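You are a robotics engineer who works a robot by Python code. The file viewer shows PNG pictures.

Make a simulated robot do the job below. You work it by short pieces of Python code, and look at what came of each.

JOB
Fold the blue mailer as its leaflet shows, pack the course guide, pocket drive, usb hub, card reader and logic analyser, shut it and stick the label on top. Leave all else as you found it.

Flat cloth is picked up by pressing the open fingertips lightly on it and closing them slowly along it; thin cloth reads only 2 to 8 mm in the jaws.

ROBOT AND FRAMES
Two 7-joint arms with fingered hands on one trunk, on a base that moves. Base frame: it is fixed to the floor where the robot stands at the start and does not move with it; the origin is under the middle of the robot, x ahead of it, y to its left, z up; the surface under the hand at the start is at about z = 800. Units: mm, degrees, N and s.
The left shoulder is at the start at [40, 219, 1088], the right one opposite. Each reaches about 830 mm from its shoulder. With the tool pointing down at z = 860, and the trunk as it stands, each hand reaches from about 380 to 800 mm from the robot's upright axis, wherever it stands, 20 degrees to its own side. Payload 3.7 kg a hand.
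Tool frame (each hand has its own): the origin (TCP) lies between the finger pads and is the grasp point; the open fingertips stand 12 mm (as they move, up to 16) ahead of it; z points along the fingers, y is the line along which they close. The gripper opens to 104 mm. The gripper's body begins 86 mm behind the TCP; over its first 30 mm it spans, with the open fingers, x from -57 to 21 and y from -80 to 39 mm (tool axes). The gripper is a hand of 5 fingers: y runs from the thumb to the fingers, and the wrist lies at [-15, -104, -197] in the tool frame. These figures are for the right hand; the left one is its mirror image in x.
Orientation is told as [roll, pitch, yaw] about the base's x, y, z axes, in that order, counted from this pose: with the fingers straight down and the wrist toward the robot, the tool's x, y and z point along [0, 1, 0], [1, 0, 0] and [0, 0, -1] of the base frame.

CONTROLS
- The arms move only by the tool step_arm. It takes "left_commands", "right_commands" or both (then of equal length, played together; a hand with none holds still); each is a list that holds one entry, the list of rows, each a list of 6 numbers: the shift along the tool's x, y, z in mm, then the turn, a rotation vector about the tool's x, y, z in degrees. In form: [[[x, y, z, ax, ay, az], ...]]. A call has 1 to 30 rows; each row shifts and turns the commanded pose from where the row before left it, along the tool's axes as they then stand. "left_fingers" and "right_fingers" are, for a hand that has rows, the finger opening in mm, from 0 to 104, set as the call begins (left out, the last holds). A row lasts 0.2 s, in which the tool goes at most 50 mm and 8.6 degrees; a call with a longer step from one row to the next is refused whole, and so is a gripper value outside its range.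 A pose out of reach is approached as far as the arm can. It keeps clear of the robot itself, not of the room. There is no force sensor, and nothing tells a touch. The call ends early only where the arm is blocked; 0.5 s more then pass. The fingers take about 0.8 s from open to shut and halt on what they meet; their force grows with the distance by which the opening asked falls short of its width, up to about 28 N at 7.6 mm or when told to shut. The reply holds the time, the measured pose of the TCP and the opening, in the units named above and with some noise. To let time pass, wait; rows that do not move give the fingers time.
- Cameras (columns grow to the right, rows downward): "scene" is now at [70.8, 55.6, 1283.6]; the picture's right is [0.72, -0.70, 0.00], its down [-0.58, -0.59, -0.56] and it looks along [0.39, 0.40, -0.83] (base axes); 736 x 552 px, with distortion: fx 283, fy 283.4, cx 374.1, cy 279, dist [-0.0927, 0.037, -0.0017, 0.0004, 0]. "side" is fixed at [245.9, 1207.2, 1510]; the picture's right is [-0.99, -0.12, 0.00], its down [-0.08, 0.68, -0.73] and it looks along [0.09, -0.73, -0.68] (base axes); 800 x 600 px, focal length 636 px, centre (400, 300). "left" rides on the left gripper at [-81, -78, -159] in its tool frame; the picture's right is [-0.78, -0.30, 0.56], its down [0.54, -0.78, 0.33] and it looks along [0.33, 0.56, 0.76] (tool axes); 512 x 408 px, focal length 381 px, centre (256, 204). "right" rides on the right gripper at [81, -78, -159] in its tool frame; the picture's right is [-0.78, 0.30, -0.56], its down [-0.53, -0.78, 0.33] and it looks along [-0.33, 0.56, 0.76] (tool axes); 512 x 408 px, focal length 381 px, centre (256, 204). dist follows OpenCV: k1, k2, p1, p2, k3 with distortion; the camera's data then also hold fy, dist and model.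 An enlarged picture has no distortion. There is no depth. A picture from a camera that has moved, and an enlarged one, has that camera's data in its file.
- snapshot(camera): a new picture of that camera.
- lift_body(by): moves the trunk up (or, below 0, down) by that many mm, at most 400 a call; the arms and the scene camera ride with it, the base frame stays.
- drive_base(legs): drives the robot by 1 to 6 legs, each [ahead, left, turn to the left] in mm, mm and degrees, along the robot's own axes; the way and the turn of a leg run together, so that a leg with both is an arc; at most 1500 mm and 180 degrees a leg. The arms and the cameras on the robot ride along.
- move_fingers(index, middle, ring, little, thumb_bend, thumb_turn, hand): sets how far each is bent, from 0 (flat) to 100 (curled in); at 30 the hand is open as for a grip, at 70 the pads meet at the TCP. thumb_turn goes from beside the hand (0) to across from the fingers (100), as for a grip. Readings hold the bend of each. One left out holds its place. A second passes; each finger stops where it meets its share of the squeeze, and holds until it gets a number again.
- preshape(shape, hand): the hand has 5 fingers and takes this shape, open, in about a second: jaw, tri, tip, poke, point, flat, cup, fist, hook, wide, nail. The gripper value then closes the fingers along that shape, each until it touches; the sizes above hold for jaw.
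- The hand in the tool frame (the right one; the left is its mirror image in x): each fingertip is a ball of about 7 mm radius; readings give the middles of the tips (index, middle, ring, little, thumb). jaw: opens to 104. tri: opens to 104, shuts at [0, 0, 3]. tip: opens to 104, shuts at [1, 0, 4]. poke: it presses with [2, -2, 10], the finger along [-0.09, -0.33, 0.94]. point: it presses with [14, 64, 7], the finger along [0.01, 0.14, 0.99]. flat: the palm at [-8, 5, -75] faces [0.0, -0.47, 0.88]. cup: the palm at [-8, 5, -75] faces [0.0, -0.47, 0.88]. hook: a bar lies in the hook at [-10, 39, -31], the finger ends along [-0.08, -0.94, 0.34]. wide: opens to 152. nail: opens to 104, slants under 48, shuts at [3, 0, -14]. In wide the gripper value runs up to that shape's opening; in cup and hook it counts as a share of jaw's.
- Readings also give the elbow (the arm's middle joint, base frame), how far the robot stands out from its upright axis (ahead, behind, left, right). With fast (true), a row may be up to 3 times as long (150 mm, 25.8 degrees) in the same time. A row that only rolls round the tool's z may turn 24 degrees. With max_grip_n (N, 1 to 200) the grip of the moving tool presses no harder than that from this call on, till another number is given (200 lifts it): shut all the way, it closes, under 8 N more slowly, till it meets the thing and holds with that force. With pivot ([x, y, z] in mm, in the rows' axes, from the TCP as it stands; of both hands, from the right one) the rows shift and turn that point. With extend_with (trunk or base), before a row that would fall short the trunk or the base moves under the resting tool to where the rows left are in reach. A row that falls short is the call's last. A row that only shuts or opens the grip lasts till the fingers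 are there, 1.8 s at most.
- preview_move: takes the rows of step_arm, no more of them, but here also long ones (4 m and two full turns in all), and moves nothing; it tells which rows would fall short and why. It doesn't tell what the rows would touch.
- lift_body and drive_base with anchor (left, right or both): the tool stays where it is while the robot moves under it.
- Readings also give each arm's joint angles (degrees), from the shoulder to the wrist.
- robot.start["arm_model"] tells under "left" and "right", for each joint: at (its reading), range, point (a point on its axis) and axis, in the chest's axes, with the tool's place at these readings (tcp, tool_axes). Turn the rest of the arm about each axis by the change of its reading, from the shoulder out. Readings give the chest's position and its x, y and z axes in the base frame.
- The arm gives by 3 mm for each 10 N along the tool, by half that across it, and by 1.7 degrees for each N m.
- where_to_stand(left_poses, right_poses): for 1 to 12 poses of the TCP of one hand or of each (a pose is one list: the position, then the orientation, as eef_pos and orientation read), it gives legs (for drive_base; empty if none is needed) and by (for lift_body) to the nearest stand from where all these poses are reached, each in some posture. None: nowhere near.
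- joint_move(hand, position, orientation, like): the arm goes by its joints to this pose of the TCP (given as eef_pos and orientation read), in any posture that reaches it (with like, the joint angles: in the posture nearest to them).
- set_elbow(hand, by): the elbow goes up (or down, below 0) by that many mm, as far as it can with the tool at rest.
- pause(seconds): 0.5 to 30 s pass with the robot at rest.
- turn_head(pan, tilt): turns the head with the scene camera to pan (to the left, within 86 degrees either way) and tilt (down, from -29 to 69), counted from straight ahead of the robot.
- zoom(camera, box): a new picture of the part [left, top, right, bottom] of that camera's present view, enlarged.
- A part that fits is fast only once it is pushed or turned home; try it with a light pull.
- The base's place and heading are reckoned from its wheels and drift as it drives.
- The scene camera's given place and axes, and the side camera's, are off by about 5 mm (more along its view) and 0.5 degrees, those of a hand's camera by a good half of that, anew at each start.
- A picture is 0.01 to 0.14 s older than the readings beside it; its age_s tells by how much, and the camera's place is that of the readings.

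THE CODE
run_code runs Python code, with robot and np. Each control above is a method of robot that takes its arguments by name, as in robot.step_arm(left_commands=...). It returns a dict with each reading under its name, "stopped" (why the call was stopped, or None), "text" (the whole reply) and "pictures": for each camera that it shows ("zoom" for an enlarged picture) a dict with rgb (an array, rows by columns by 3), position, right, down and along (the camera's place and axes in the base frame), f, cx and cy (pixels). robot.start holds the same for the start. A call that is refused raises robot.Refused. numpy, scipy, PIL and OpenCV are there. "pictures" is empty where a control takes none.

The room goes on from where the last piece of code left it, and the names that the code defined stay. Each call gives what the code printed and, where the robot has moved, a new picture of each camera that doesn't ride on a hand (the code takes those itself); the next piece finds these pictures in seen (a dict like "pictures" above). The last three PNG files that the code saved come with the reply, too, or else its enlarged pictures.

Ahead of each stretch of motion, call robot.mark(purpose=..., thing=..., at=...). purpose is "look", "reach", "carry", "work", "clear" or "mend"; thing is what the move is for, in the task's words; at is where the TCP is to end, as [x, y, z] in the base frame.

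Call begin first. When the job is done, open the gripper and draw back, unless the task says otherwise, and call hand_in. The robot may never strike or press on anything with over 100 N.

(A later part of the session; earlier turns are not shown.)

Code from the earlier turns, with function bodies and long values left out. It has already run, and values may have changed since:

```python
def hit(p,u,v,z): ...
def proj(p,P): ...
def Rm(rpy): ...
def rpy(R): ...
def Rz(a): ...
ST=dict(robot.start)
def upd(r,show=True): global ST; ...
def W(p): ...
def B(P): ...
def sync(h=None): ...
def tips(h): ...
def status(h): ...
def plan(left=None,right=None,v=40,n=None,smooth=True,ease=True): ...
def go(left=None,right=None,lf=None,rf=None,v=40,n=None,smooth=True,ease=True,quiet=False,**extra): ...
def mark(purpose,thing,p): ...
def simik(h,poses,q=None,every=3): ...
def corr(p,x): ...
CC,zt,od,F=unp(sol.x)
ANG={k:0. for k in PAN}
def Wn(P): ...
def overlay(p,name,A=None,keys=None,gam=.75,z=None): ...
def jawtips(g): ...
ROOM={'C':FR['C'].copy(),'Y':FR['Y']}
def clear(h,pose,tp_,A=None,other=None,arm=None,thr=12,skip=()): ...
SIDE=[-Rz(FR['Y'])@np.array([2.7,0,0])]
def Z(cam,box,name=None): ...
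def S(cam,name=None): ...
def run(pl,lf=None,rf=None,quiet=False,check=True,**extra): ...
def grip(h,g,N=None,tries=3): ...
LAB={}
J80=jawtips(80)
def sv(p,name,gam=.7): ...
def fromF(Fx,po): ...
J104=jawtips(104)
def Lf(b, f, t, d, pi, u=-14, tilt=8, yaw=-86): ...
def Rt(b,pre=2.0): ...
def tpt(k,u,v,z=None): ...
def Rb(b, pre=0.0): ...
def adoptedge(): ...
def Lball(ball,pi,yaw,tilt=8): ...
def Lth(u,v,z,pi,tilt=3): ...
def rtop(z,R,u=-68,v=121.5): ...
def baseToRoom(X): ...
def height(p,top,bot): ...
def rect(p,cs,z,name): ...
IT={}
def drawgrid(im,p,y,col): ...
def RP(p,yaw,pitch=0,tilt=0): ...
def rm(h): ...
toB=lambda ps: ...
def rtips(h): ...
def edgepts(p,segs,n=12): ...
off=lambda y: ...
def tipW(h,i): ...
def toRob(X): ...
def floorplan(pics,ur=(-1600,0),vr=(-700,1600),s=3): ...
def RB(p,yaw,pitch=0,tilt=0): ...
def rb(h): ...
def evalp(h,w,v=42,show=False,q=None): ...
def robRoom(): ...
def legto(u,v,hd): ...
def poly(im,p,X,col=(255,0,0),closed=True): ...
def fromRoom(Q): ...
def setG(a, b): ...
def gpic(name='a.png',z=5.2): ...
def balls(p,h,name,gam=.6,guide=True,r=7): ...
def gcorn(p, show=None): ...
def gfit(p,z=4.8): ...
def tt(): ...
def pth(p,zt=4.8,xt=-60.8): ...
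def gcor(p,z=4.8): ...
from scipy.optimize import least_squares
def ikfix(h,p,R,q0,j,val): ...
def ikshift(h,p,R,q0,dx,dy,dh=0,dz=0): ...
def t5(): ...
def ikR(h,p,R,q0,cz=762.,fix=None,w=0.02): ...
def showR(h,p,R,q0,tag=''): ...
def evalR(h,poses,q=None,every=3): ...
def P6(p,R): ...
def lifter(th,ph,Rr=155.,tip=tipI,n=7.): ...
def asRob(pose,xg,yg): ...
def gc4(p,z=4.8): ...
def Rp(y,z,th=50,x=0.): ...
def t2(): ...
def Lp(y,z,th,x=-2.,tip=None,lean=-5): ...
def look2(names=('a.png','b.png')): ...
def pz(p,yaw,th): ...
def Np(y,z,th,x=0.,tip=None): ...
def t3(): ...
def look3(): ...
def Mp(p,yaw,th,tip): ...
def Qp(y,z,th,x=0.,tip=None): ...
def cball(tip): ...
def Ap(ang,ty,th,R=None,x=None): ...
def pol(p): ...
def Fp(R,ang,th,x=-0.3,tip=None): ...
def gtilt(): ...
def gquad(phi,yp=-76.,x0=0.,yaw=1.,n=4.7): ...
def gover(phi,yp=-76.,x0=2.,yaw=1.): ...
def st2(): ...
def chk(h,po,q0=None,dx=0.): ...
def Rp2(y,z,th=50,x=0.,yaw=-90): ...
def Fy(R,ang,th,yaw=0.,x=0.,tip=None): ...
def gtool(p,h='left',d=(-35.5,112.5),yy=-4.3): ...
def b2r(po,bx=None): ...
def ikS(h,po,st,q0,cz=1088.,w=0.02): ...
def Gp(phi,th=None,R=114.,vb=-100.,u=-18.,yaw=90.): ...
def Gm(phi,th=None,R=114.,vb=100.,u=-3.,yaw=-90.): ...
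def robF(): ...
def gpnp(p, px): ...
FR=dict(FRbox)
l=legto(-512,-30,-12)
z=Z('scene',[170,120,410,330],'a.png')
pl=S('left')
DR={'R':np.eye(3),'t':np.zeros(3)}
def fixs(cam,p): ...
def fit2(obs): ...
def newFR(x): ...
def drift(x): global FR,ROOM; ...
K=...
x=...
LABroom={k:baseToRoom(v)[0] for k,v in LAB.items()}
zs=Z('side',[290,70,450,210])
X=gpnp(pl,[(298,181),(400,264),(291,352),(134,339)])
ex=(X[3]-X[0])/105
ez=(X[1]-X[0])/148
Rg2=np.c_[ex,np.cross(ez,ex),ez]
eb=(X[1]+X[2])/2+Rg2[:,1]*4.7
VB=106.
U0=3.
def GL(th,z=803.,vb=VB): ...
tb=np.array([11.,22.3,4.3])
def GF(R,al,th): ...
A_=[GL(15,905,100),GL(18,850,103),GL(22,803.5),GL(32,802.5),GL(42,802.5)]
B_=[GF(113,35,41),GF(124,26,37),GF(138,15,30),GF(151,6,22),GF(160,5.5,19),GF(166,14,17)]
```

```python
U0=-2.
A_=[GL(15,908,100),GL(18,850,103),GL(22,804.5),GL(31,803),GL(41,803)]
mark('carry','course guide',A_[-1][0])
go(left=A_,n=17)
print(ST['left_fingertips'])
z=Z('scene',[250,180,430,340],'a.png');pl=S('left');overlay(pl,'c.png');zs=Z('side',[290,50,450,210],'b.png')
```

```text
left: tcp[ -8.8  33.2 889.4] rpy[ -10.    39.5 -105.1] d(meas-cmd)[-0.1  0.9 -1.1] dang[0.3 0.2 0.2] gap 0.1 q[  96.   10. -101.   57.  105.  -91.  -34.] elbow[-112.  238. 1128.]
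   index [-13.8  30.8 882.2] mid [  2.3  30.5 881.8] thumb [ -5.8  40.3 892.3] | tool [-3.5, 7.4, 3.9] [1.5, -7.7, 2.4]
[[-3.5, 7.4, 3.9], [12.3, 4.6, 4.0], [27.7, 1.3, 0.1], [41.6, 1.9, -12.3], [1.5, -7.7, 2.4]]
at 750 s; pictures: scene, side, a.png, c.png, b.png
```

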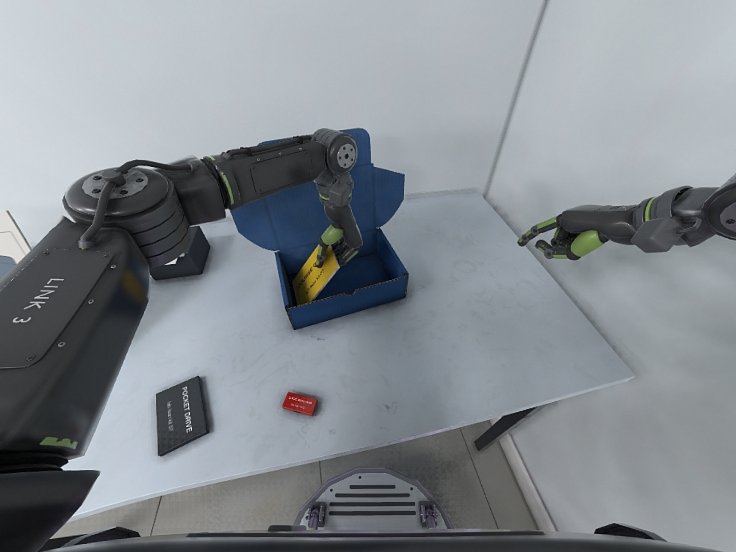

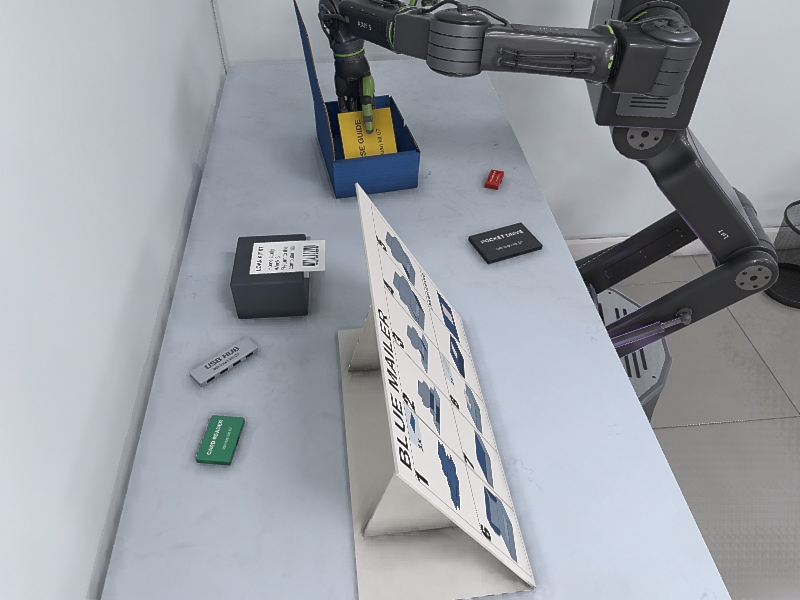

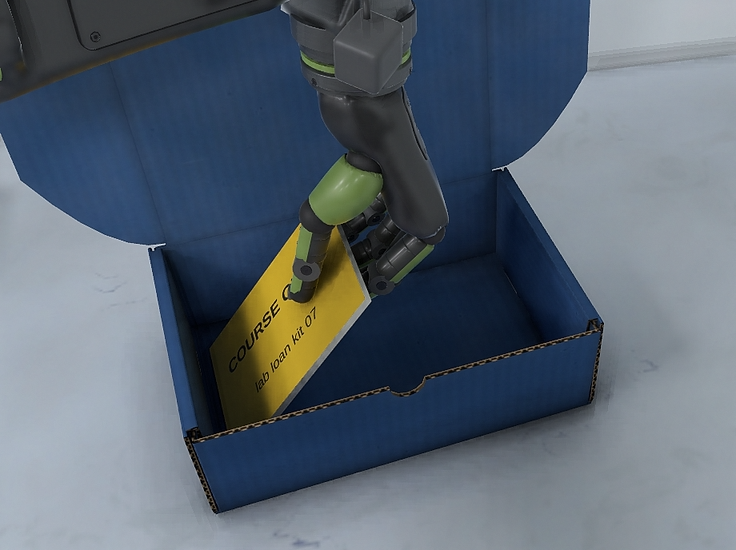

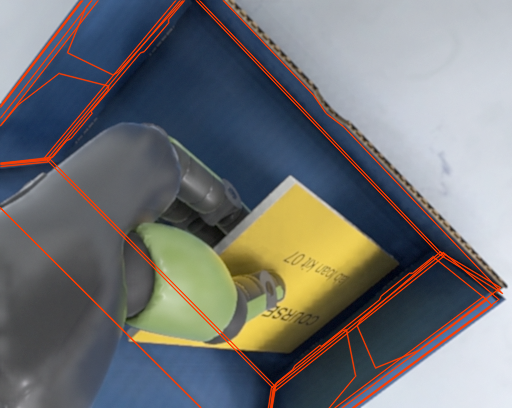

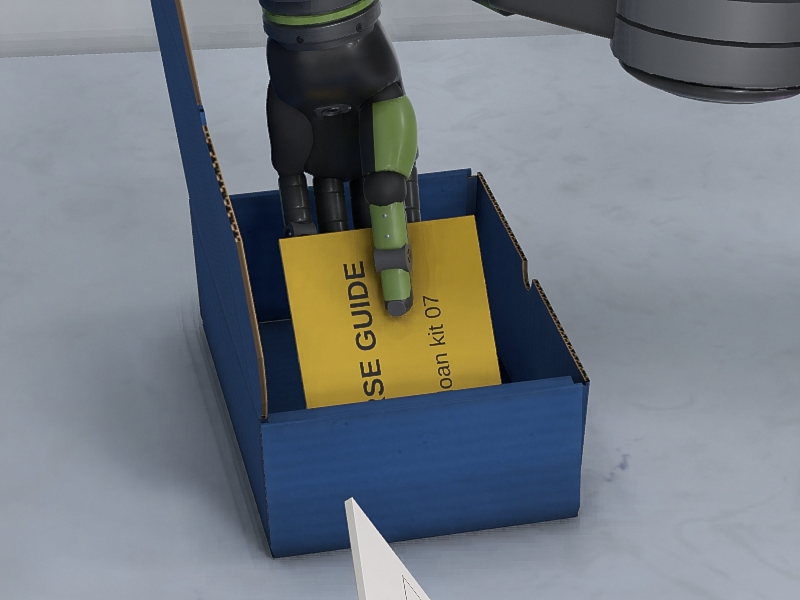

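```python
zd=Z('scene',[125,365,245,465],'a.png');zs=Z('side',[455,210,555,280],'b.png')
print(IT)
```

```text
{'guide': array([[180.9, 530.9, 804. ],
       [ 96.2, 468.8, 804. ],
       [  9.7, 588.7, 804. ],
       [ 94.9, 649.8, 804. ]]), 'drive': array([[232.8, 285.1, 809.8],
       [138.7, 230.4, 809.8],
       [101.6, 293.6, 809.8],
       [196.6, 347.9, 809.8]]), 'hub': array([[616.7, 652.7, 806.9],
       [554.9, 572.6, 806.9],
       [531.1, 590.3, 806.9],
       [591.9, 669.9, 806.9]]), 'reader': array([[558.3, 719.2, 807.3],
       [512.6, 717.7, 807.3],
       [510.2, 787. , 807.3],
       [555.9, 788.2, 807.3]]), 'drive2': array([[233. , 287.8, 809.1],
       [138.7, 233.6, 809.1],
       [102.5, 297.9, 809.1],
       [195.9, 352.4, 809.1]]), 'analyser': array([[208.3, 110.9, 810.4],
       [197.3,  56.5, 810.4],
       [170.8,  62.6, 810.4],
       [182. , 116.5, 810.4]])}
at 750 s; pictures: a.png, b.png
```

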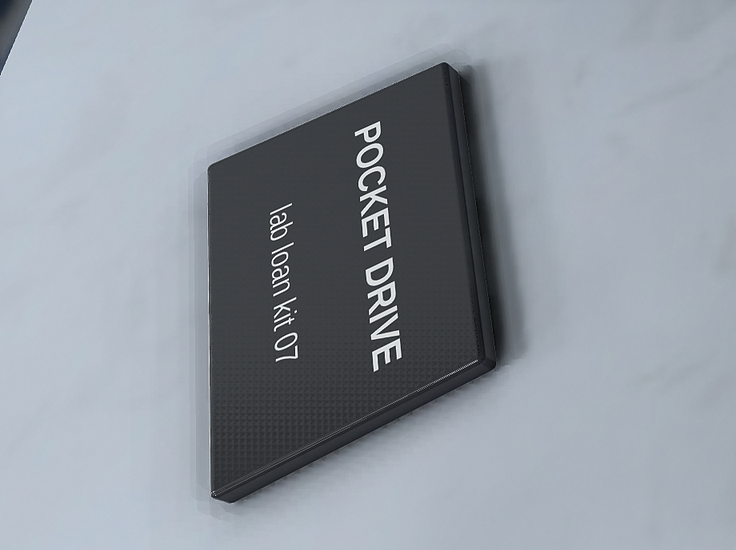

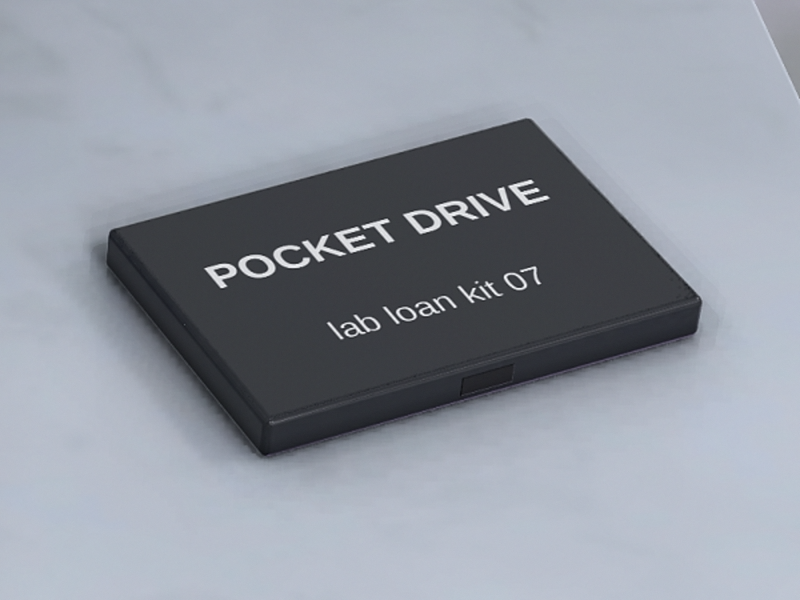

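```python
def rectB(p,cs,z,name):
    Q=np.array([B(hit(p,*c,z)) for c in cs]);e=[np.linalg.norm(Q[(i+1)%4]-Q[i]) for i in range(4)]
    a=[np.degrees(np.arctan2(*(Q[(i+1)%4]-Q[i])[[1,0]])) for i in range(4)]
    print(name,'centre',Q.mean(0),'edges',np.round(e,1),'dirs',np.round(a,1));return Q
print(height(zs,(268,420),(264,457)),height(zs,(703,297),(697,335)),height(zd,(211,496),(230,504)))
D1=rectB(zd,[(448,61),(208,166),(211,496),(485,361)],811,'scene')
D2=rectB(zs,[(109,229),(268,420),(703,297),(529,117)],811,'side')
B_=[GF(113,35,41),GF(124,26,37),GF(138,15,30),GF(151,6,22),GF(160,5.5,19),GF(166,14,17)]
mark('carry','course guide',B_[-2][0])
grip('left',30)
go(left=B_,n=16)
z=Z('scene',[250,180,430,340],'a.png');pl=S('left');sv(pl,'c.png')
```

```text
10.200000000000045 10.399999999999977 9.700000000000045
scene centre [-191.   340.4  811. ] edges [ 74.9 108.2  74.6 109.2] dirs [  99.2 -170.5  -81.5    9.4]
side centre [-186.8  341.   811. ] edges [ 73.  108.8  72.8 108.4] dirs [  99.3 -170.9  -80.4    9. ]
left gap 28.4 t 750.9 [[-6.8, 22.9, 3.8], [10.6, 21.9, 4.5], [28.3, 22.2, 0.1], [41.6, 23.3, -11.5], [-0.6, -22.3, 3.4]]
left: tcp[ -5.1 -36.1 853.1] rpy[  0.1  17.2 -90.3] d(meas-cmd)[-0.1 -1.1 -0.7] dang[ 0.2 -0.1 -0.3] gap 30.1 q[ 91.  17. -97.  68. 101. -65. -22.] elbow[-107.  276. 1102.]
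   index [-10.6 -55.6 842.9] mid [  5.4 -55.7 842.3] thumb [ -5.6 -13.8 856.4] | tool [-5.4, 21.7, 4.0] [-0.6, -22.3, 3.4]
at 755 s; pictures: scene, side, a.png, c.png
```

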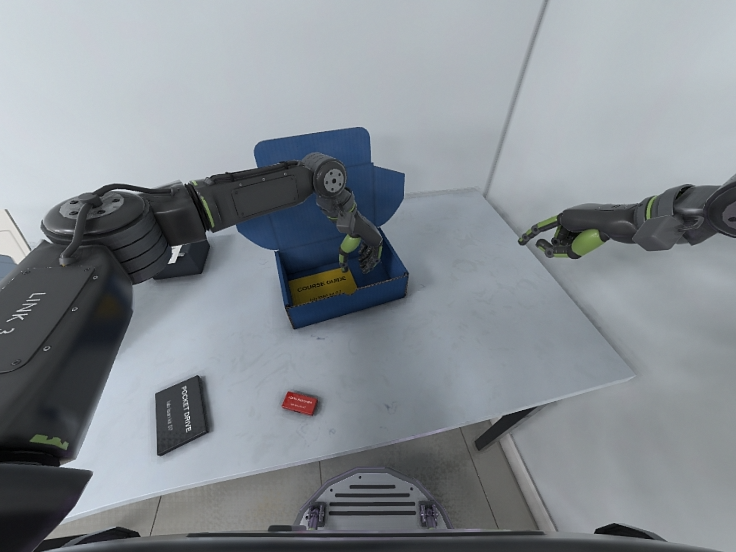

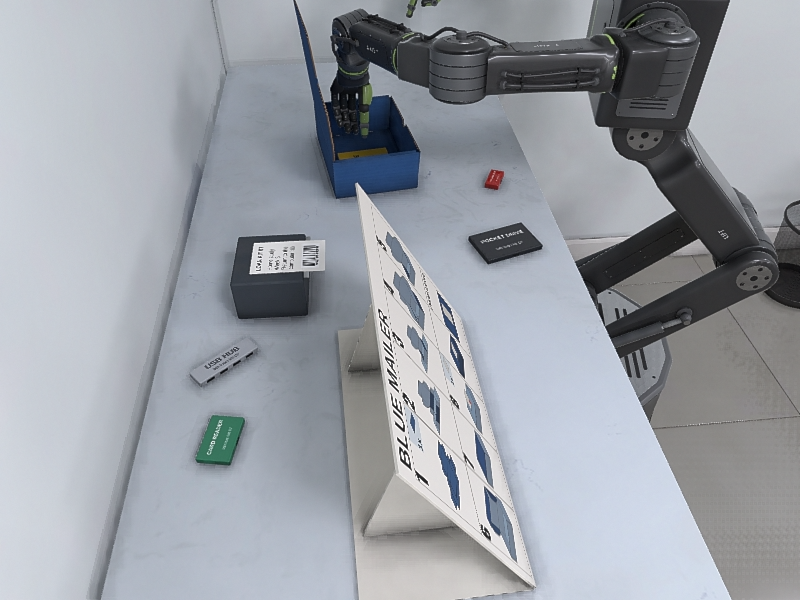

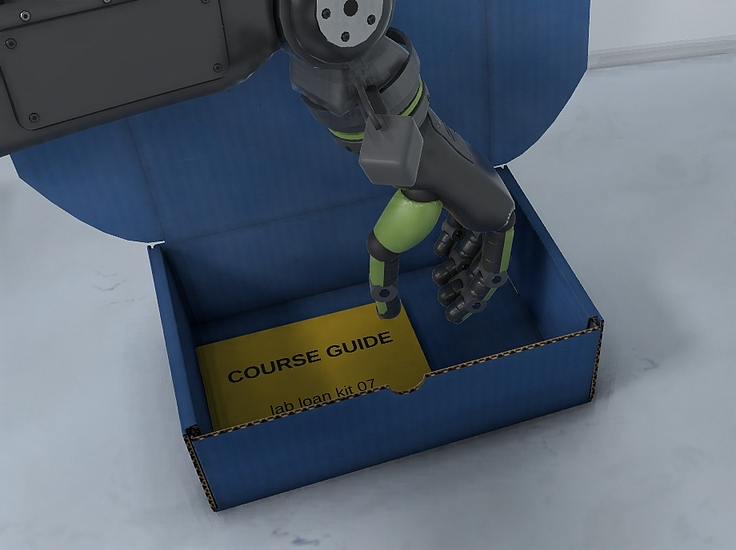

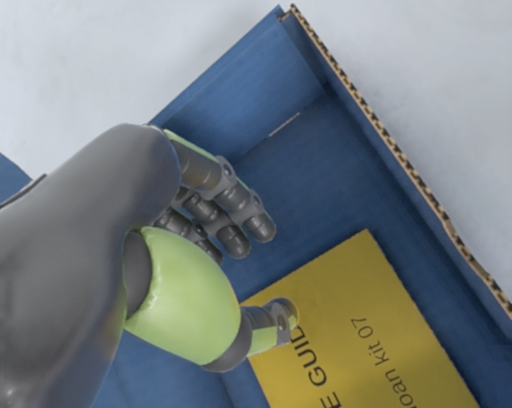

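```python
print(J80,J104)
Rd=Rz(-80.7)
def Dp(z,c=(-189,340.5),yaw=-80.7):
    R=Rm([0,0,yaw]);return np.array([c[0],c[1],z])-R@[3.,0,0],R
path=[(np.array([-10,-20,915.]),Rm([0,13,-90])),(np.array([-70,120,935.]),Rm([0,6,-87])),(np.array([-175,310,895.]),Rm([0,0,-82])),Dp(848)]
pl_=plan(path,v=45)
for po in pl_['left'][:6]: print(np.round(B(po[0])),clear('left',(B(po[0]),Rz(-FR['Y'])@po[1]),jawtips(92),thr=12))
mark('reach','pocket drive',Dp(810.5)[0])
run({'left':pl_['left'][:2]},quiet=True) if False else None
r=run(pl_,lf=92)
pl=S('left');sv(pl,'a.png');print(ST['left_fingertips'])
```

```text
[[6, 47.3, 4.5], [-11, 47.3, 4.3], [-27, 48.3, 0.3], [-42, 46.3, -14.058823529411764], [0, -47.3, 3]] [[6, 59.3, 4.5], [-11, 59.3, 4.3], [-27, 60.3, 0.3], [-42, 58.3, -19.0], [0, -59.3, 3]]
[ -5. -34. 872.] {}
[ -8. -26. 906.] {}
[-22.  10. 925.] {}
[-39.  51. 931.] {}
[-57.  92. 934.] {}
[-76. 132. 935.] {}
left: tcp[-191.4  340.8  847. ] rpy[ -0.2  -0.1 -80.8] d(meas-cmd)[ 0.6  0.8 -1. ] dang[-0.1  0.2 -0.1] gap 93.2 q[  90.  112. -103.  135.  108.  -53.  -49.] elbow[-416.  627. 1092.]
   index [-187.9  287.1  842.8] mid [-172.2  289.9  843.3] thumb [-200.1  394.4  844.4] | tool [-5.1, 53.6, 4.3] [0.0, -54.3, 2.5]
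[[-5.1, 53.6, 4.3], [10.8, 53.3, 3.8], [27.4, 52.6, 0.1], [42.7, 52.9, -17.4], [0.0, -54.3, 2.5]]
at 758 s; pictures: scene, side, a.png
```

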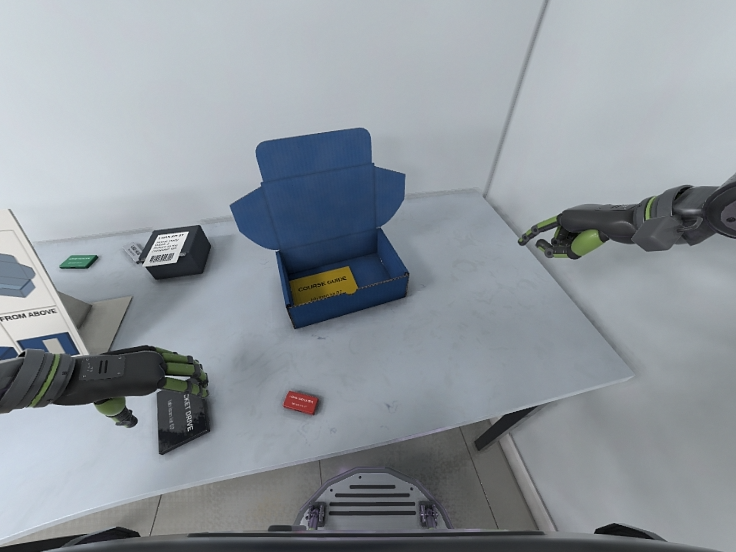

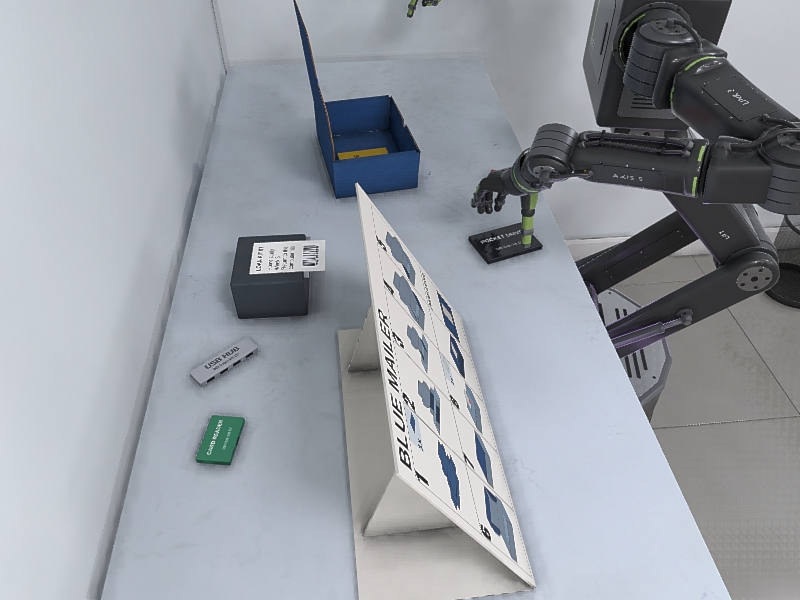

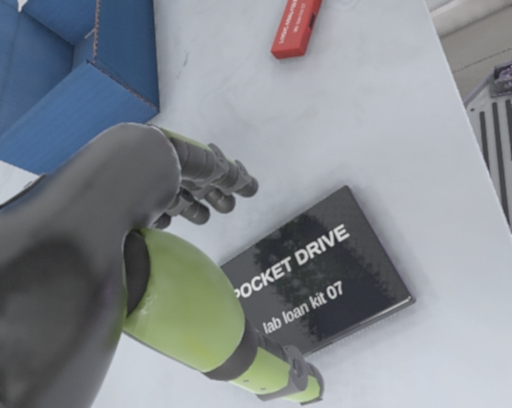

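```python
a=B(hit(pl,346,184,810));b=B(hit(pl,413,298,810));c_=B(hit(pl,222,265,810));print(a,b,c_,np.linalg.norm(a-b))
d=np.array([np.cos(np.radians(9.3)),np.sin(np.radians(9.3)),0]);cc=(a+b)/2+54.5*d;print('centre by hand camera',cc, 'dir',np.degrees(np.arctan2(*(c_-a)[[1,0]])))
DC=(cc[:2]+[-189,340.5])/2
go(left=[Dp(810.5,DC)],n=5)
print(tips('left'))
pl=S('left');balls(pl,'left','a.png',guide=False);zs=Z('side',[455,190,575,280],'b.png')
```

```text
[-237.7  295.5  810. ] [-250.1  367.7  810. ] [-141.9  311.7  810. ] 73.34854527276298
centre by hand camera [-190.1  340.4  810. ] dir 9.610003617400293
left: tcp[-191.4  337.3  812.4] rpy[ -0.1  -0.3 -80.9] d(meas-cmd)[ 1.1 -2.7  1.9] dang[-0.3  0.1 -0.2] gap 92.9 q[  87.  110. -109.  133.  105.  -46.  -52.] elbow[-405.  628. 1102.]
   index [-187.9  283.5  808.4] mid [-172.3  286.4  808.9] thumb [-200.   390.9  809.6] | tool [-5.1, 53.6, 4.3] [0.0, -54.3, 2.5]
[[-187.9  283.5  808.4]
 [-172.3  286.4  808.9]
 [-156.   289.7  812.5]
 [-140.8  291.9  830. ]
 [-200.   390.9  809.6]]
at 759 s; pictures: scene, side, a.png, b.png
```

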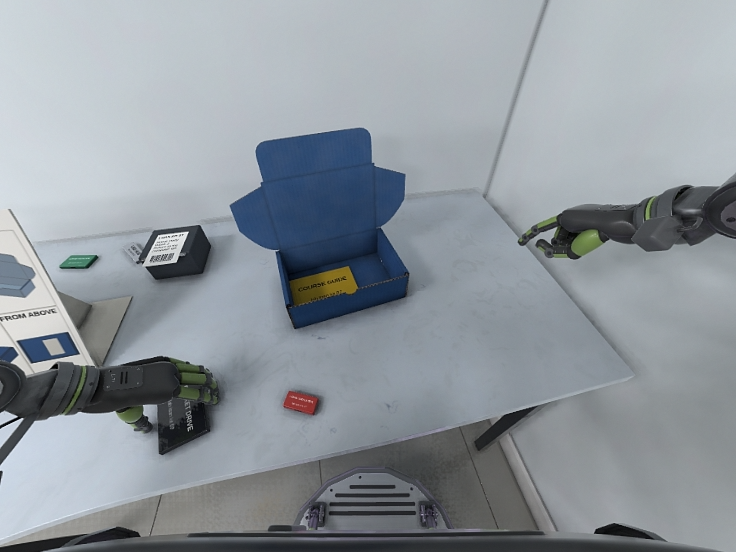

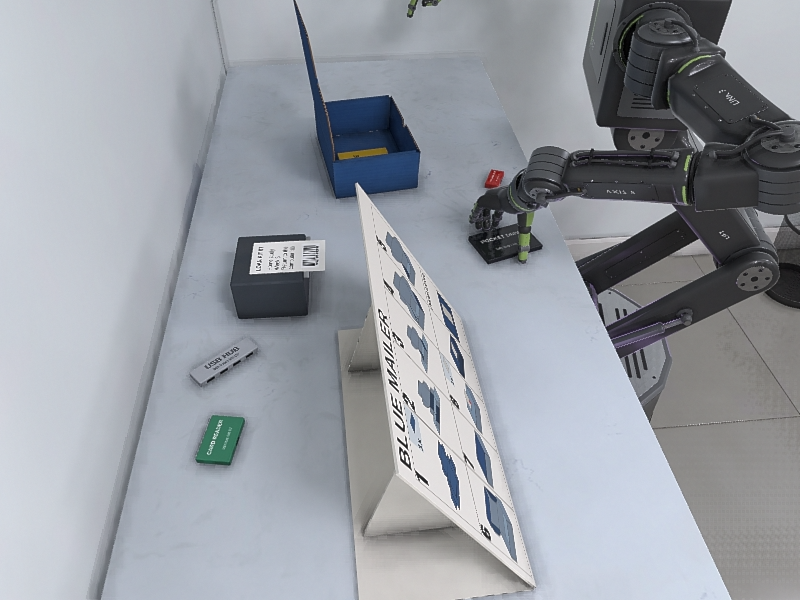

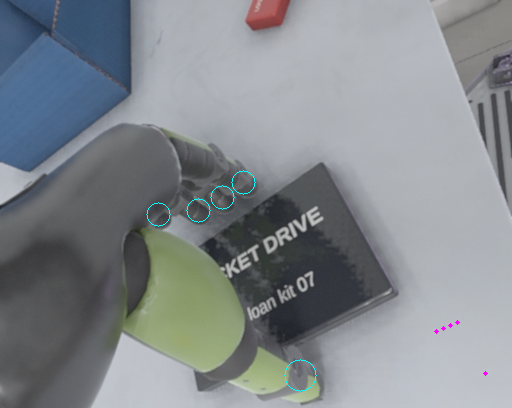

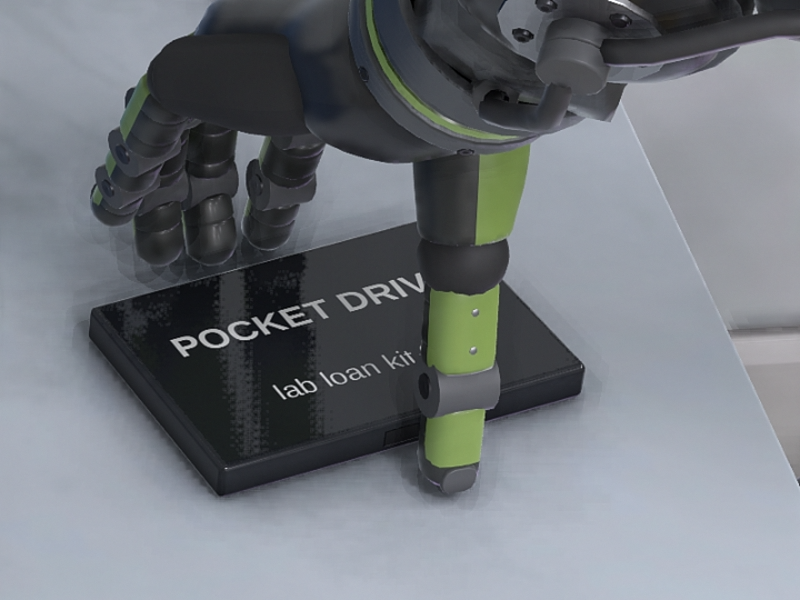

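```python
go(left=[Dp(808.3,DC+[0,1.5])],n=2)
print(tips('left'))
r=grip('left',0,N=20);status('left');print(tips('left'))
pl=S('left');sv(pl,'a.png');zs=Z('side',[455,190,575,280],'b.png')
```

```text
left: tcp[-190.6  339.6  811. ] rpy[  0.   -0.6 -80.8] d(meas-cmd)[ 2.  -1.9  2.7] dang[-0.6 -0.1 -0.1] gap 92.5 q[  87.  110. -110.  132.  106.  -45.  -53.] elbow[-406.  626. 1098.]
   index [-187.   285.8  807.3] mid [-171.1  287.9  807.5] thumb [-199.3  393.1  807.9] | tool [-5.1, 53.6, 4.3] [0.0, -54.3, 2.5]
[[-187.   285.8  807.3]
 [-171.1  287.9  807.5]
 [-155.1  292.   811.5]
 [-140.   294.4  829. ]
 [-199.3  393.1  807.9]]
left gap 78.6 t 761.0 [[-6.0, 44.8, 3.7], [11.2, 47.9, 2.4], [28.0, 44.0, 0.3], [42.2, 48.9, -14.8], [-1.3, -47.6, 2.7]]
left: tcp[-190.7  339.4  811.3] rpy[  0.   -0.5 -80.9] d(meas-cmd)[ 1.8 -2.1  3. ] dang[-0.5 -0.1 -0.2] gap 78.6 q[  87.  110. -110.  132.  106.  -46.  -53.] elbow[-407.  628. 1101.]
   index [-189.6  294.2  808. ] mid [-172.1  293.9  809.3] thumb [-199.6  386.2  808.2] | tool [-6.0, 44.8, 3.7] [-1.3, -47.6, 2.7]
[[-189.6  294.2  808. ]
 [-172.1  293.9  809.3]
 [-156.1  300.4  811.4]
 [-141.3  297.9  826.5]
 [-199.6  386.2  808.2]]
at 761 s; pictures: scene, side, a.png, b.png
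```

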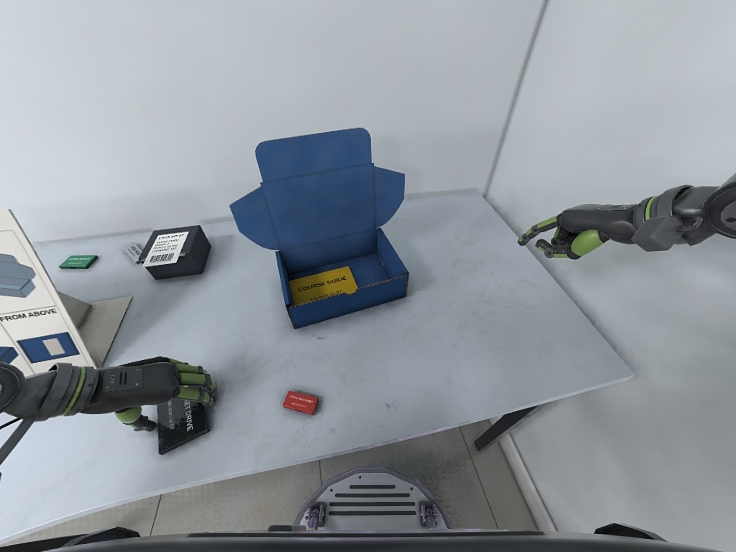

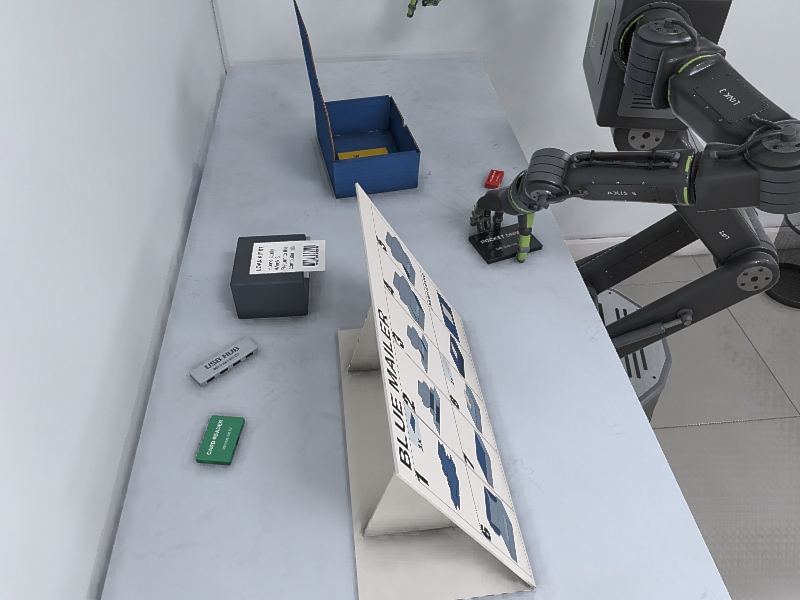

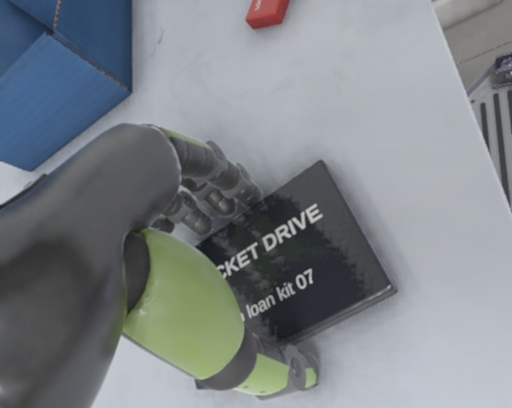

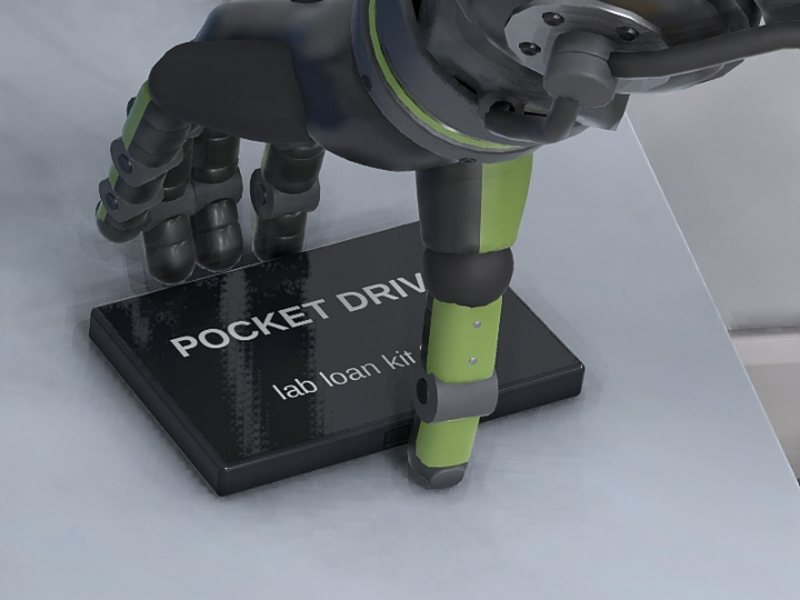

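```python
p1=Dp(809.8,DC+[0,1.5])
go(left=[p1],n=5)
print(tips('left'),ST['left_fingertips'])
pl=S('left');sv(pl,'a.png');zs=Z('side',[455,190,575,280],'b.png')
```

```text
left: tcp[-192.4  340.9  811.7] rpy[  0.   -0.3 -81. ] d(meas-cmd)[ 0.1 -0.6  1.9] dang[-0.3 -0.  -0.3] gap 69.7 q[  87.  110. -109.  133.  106.  -46.  -53.] elbow[-406.  628. 1101.]
   index [-191.4  297.7  807.5] mid [-175.4  300.8  807.4] thumb [-200.5  383.   808.3] | tool [-5.7, 42.8, 4.4] [-1.3, -42.9, 3.2]
[[-191.4  297.7  807.5]
 [-175.4  300.8  807.4]
 [-158.7  304.4  811.9]
 [-144.4  310.   824.1]
 [-200.5  383.   808.3]] [[-5.7, 42.8, 4.4], [10.6, 42.2, 4.5], [27.6, 41.3, 0.0], [42.6, 38.1, -12.2], [-1.3, -42.9, 3.2]]
at 762 s; pictures: scene, side, a.png, b.png
```

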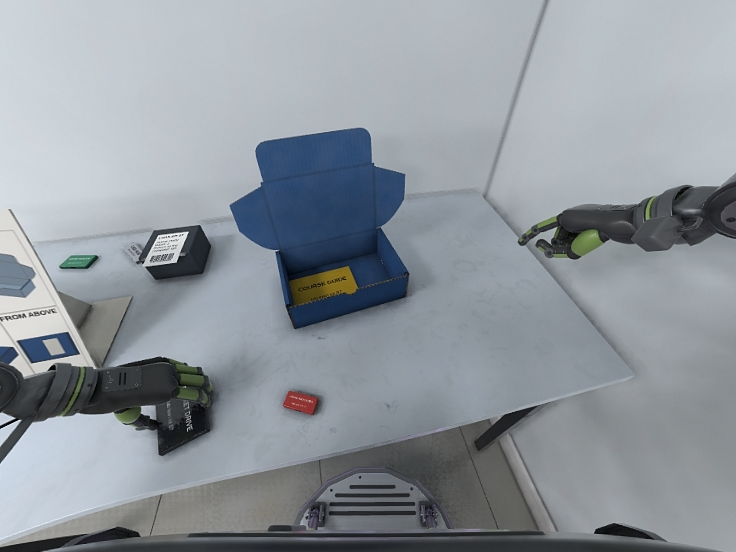

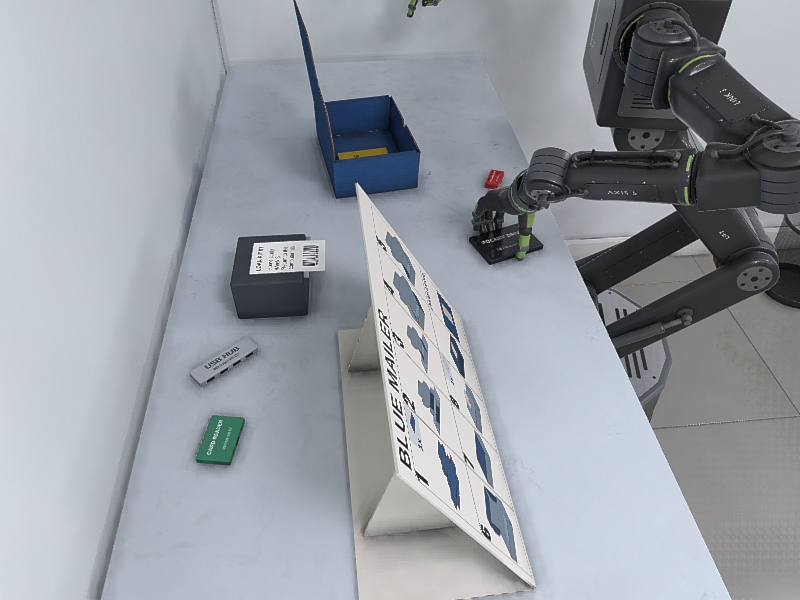

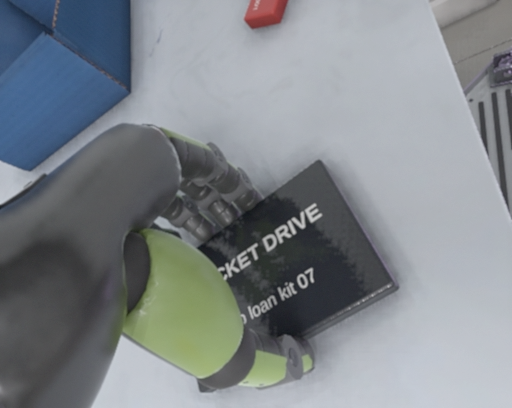

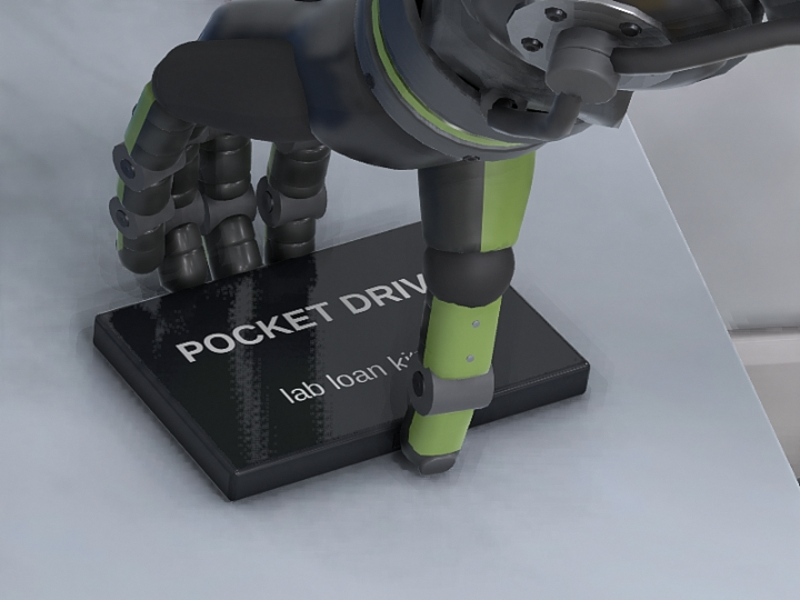

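```python
mark('carry','pocket drive',Dp(820,(2,25),-90)[0])
go(left=[Dp(838,DC+[0,1.5])],n=4)
print(ST['left_fingertips'])
pl=S('left');sv(pl,'a.png');zs=Z('side',[455,180,575,270],'b.png')
print(clear('left',Dp(819.5,(2,25),-90),jawtips(86),thr=20))
```

```text
left: tcp[-190.9  339.9  838.4] rpy[ -0.1  -0.2 -81. ] d(meas-cmd)[ 1.6 -1.6  0.4] dang[-0.2  0.1 -0.3] gap 69.2 q[  90.  112. -105.  134.  108.  -52.  -50.] elbow[-414.  628. 1098.]
   index [-191.2  298.1  835. ] mid [-173.9  301.   834.8] thumb [-198.9  382.   835.1] | tool [-6.9, 41.2, 3.6] [-1.3, -42.9, 3.2]
[[-6.9, 41.2, 3.6], [10.7, 41.1, 3.7], [26.3, 41.4, 0.4], [42.8, 38.2, -12.0], [-1.3, -42.9, 3.2]]
{'floor:middletip': 5, 'floor:indextip': 5, 'floor:thumbtip': 6, 'table:middletip': 8, 'table:indextip': 8, 'table:thumbtip': 9, 'floor:ringtip': 9, 'table:ringtip': 12, 'floor:thumb': 12, 'floor:middle': 13, 'floor:index': 13, 'table:thumb': 15, 'table:middle': 16, 'table:index': 16, 'floor:ring': 16, 'table:ring': 19}
at 764 s; pictures: scene, side, a.png, b.png
```

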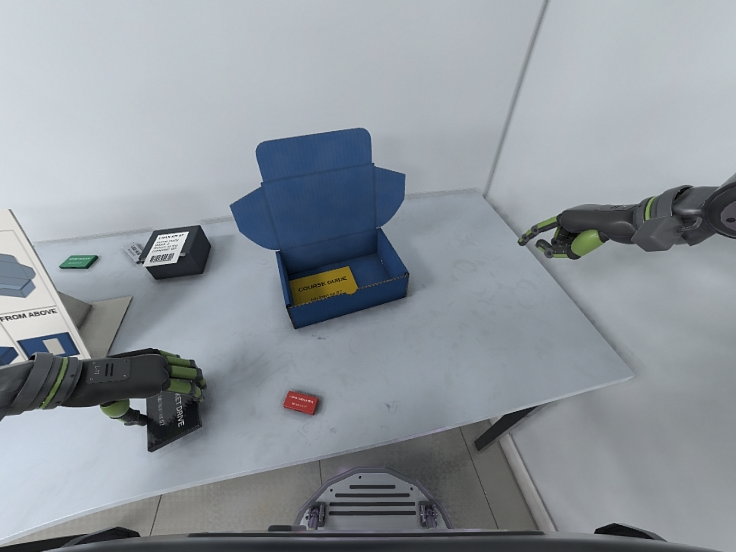

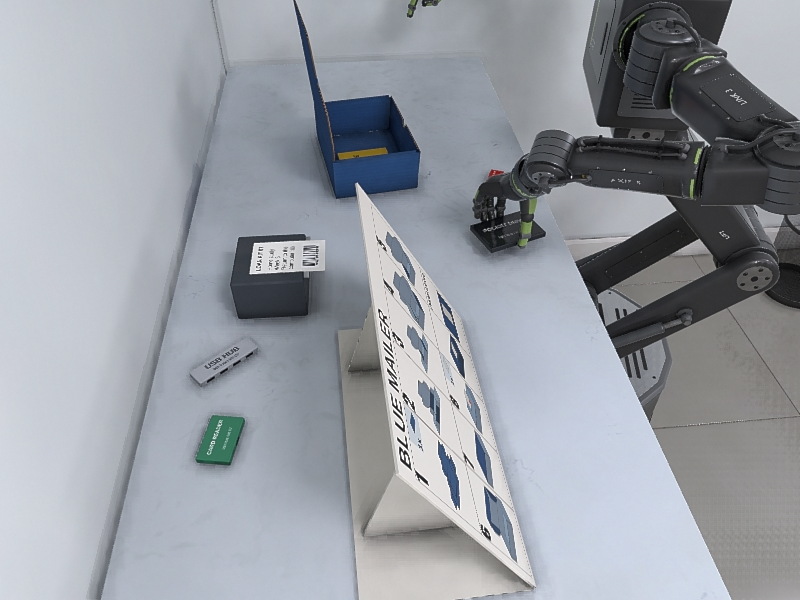

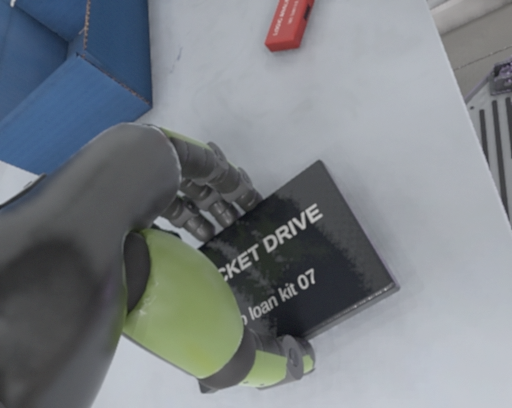

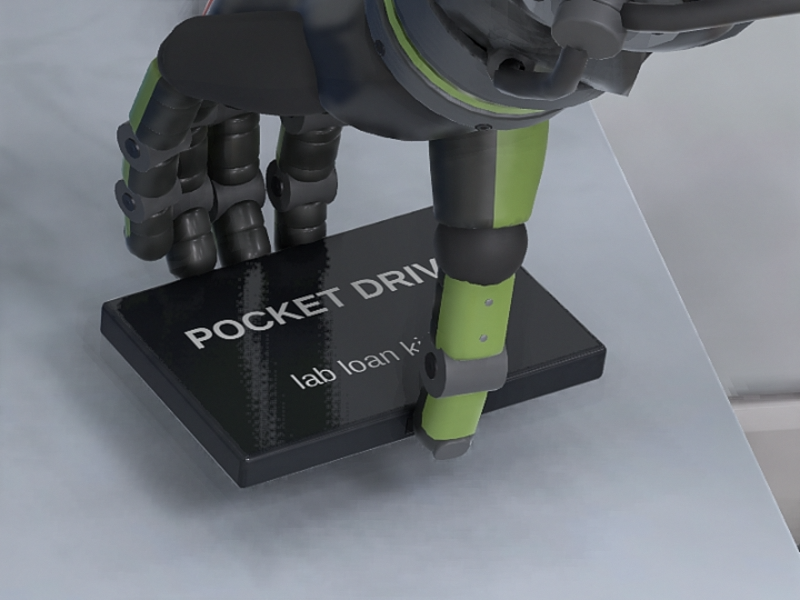

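```python
path=[Dp(890,(-172,300),-82),Dp(914,(-110,185),-85),Dp(914,(-18,52),-89),Dp(885,(0,26),-90),Dp(820.5,(1,25),-90)]
go(left=path,v=36)
print(ST['left_fingertips'],tips('left'))
pl=S('left');overlay(pl,'a.png');z=Z('scene',[250,200,430,340],'b.png')
```

```text
left: tcp[ -0.8  21.6 821.2] rpy[  0.3   0.3 -90.1] d(meas-cmd)[ 1.2 -3.4  0.7] dang[ 0.3 -0.3 -0.1] gap 66.7 q[ 83.  37. -94.  85. 103. -47. -30.] elbow[-115.  388. 1069.]
   index [ -7.7 -19.6 817.3] mid [  9.9 -19.5 817.3] thumb [ -0.6  64.5 818.1] | tool [-6.9, 41.2, 3.6] [0.1, -42.9, 3.3]
[[-6.9, 41.2, 3.6], [10.7, 41.1, 3.7], [28.0, 41.4, -0.7], [42.8, 38.2, -12.0], [0.1, -42.9, 3.3]] [[ -7.7 -19.6 817.3]
 [  9.9 -19.5 817.3]
 [ 27.2 -19.9 821.8]
 [ 41.9 -16.8 833.2]
 [ -0.6  64.5 818.1]]
at 768 s; pictures: scene, side, a.png, b.png
```

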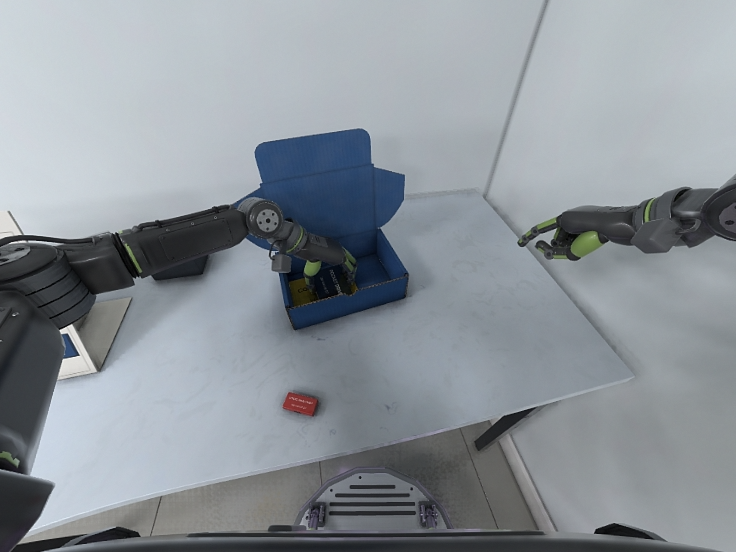

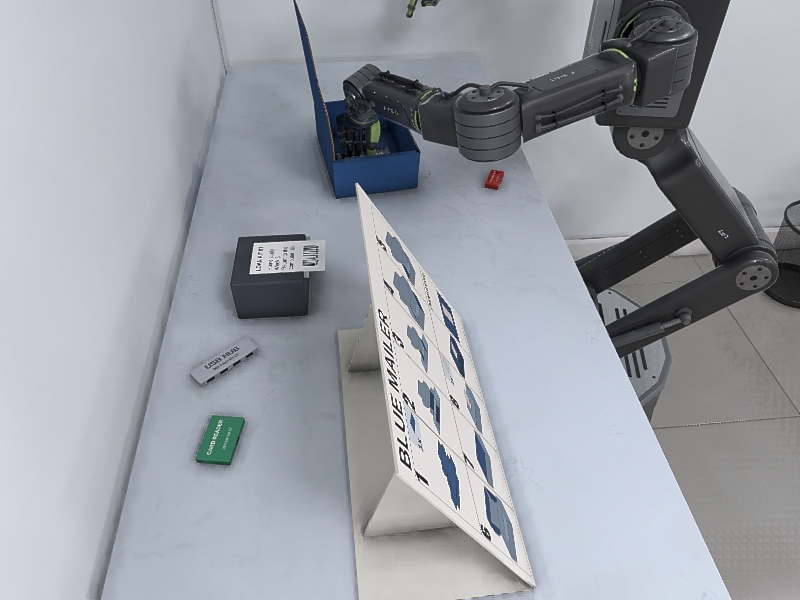

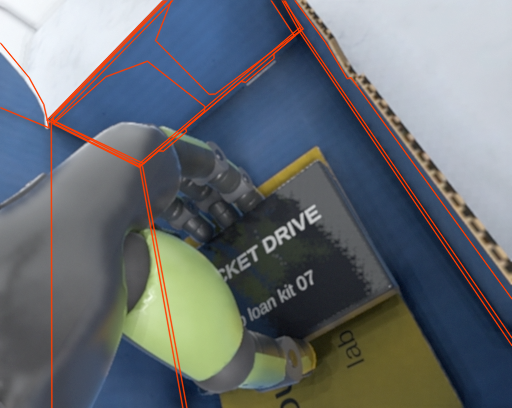

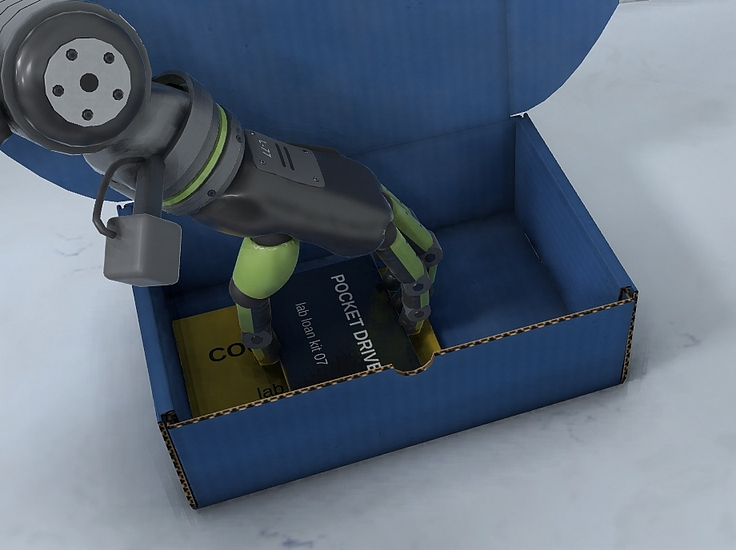

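```python
go(left=[Dp(818.3,(1,25),-90)],n=2,quiet=True)
mark('clear','pocket drive',Dp(900,(0,25),-90)[0])
grip('left',86)
zh=Z('side',[175,325,275,400],'a.png');zr=Z('side',[175,405,265,473],'b.png');pl=S('left');sv(pl,'c.png')
```

```text
left gap 88.4 t 769.5 [[-6.0, 50.9, 4.0], [11.0, 53.0, 2.6], [27.7, 50.7, -0.3], [42.5, 49.7, -15.3], [-0.6, -52.3, 2.9]]
at 770 s; pictures: scene, side, a.png, b.png, c.png
```

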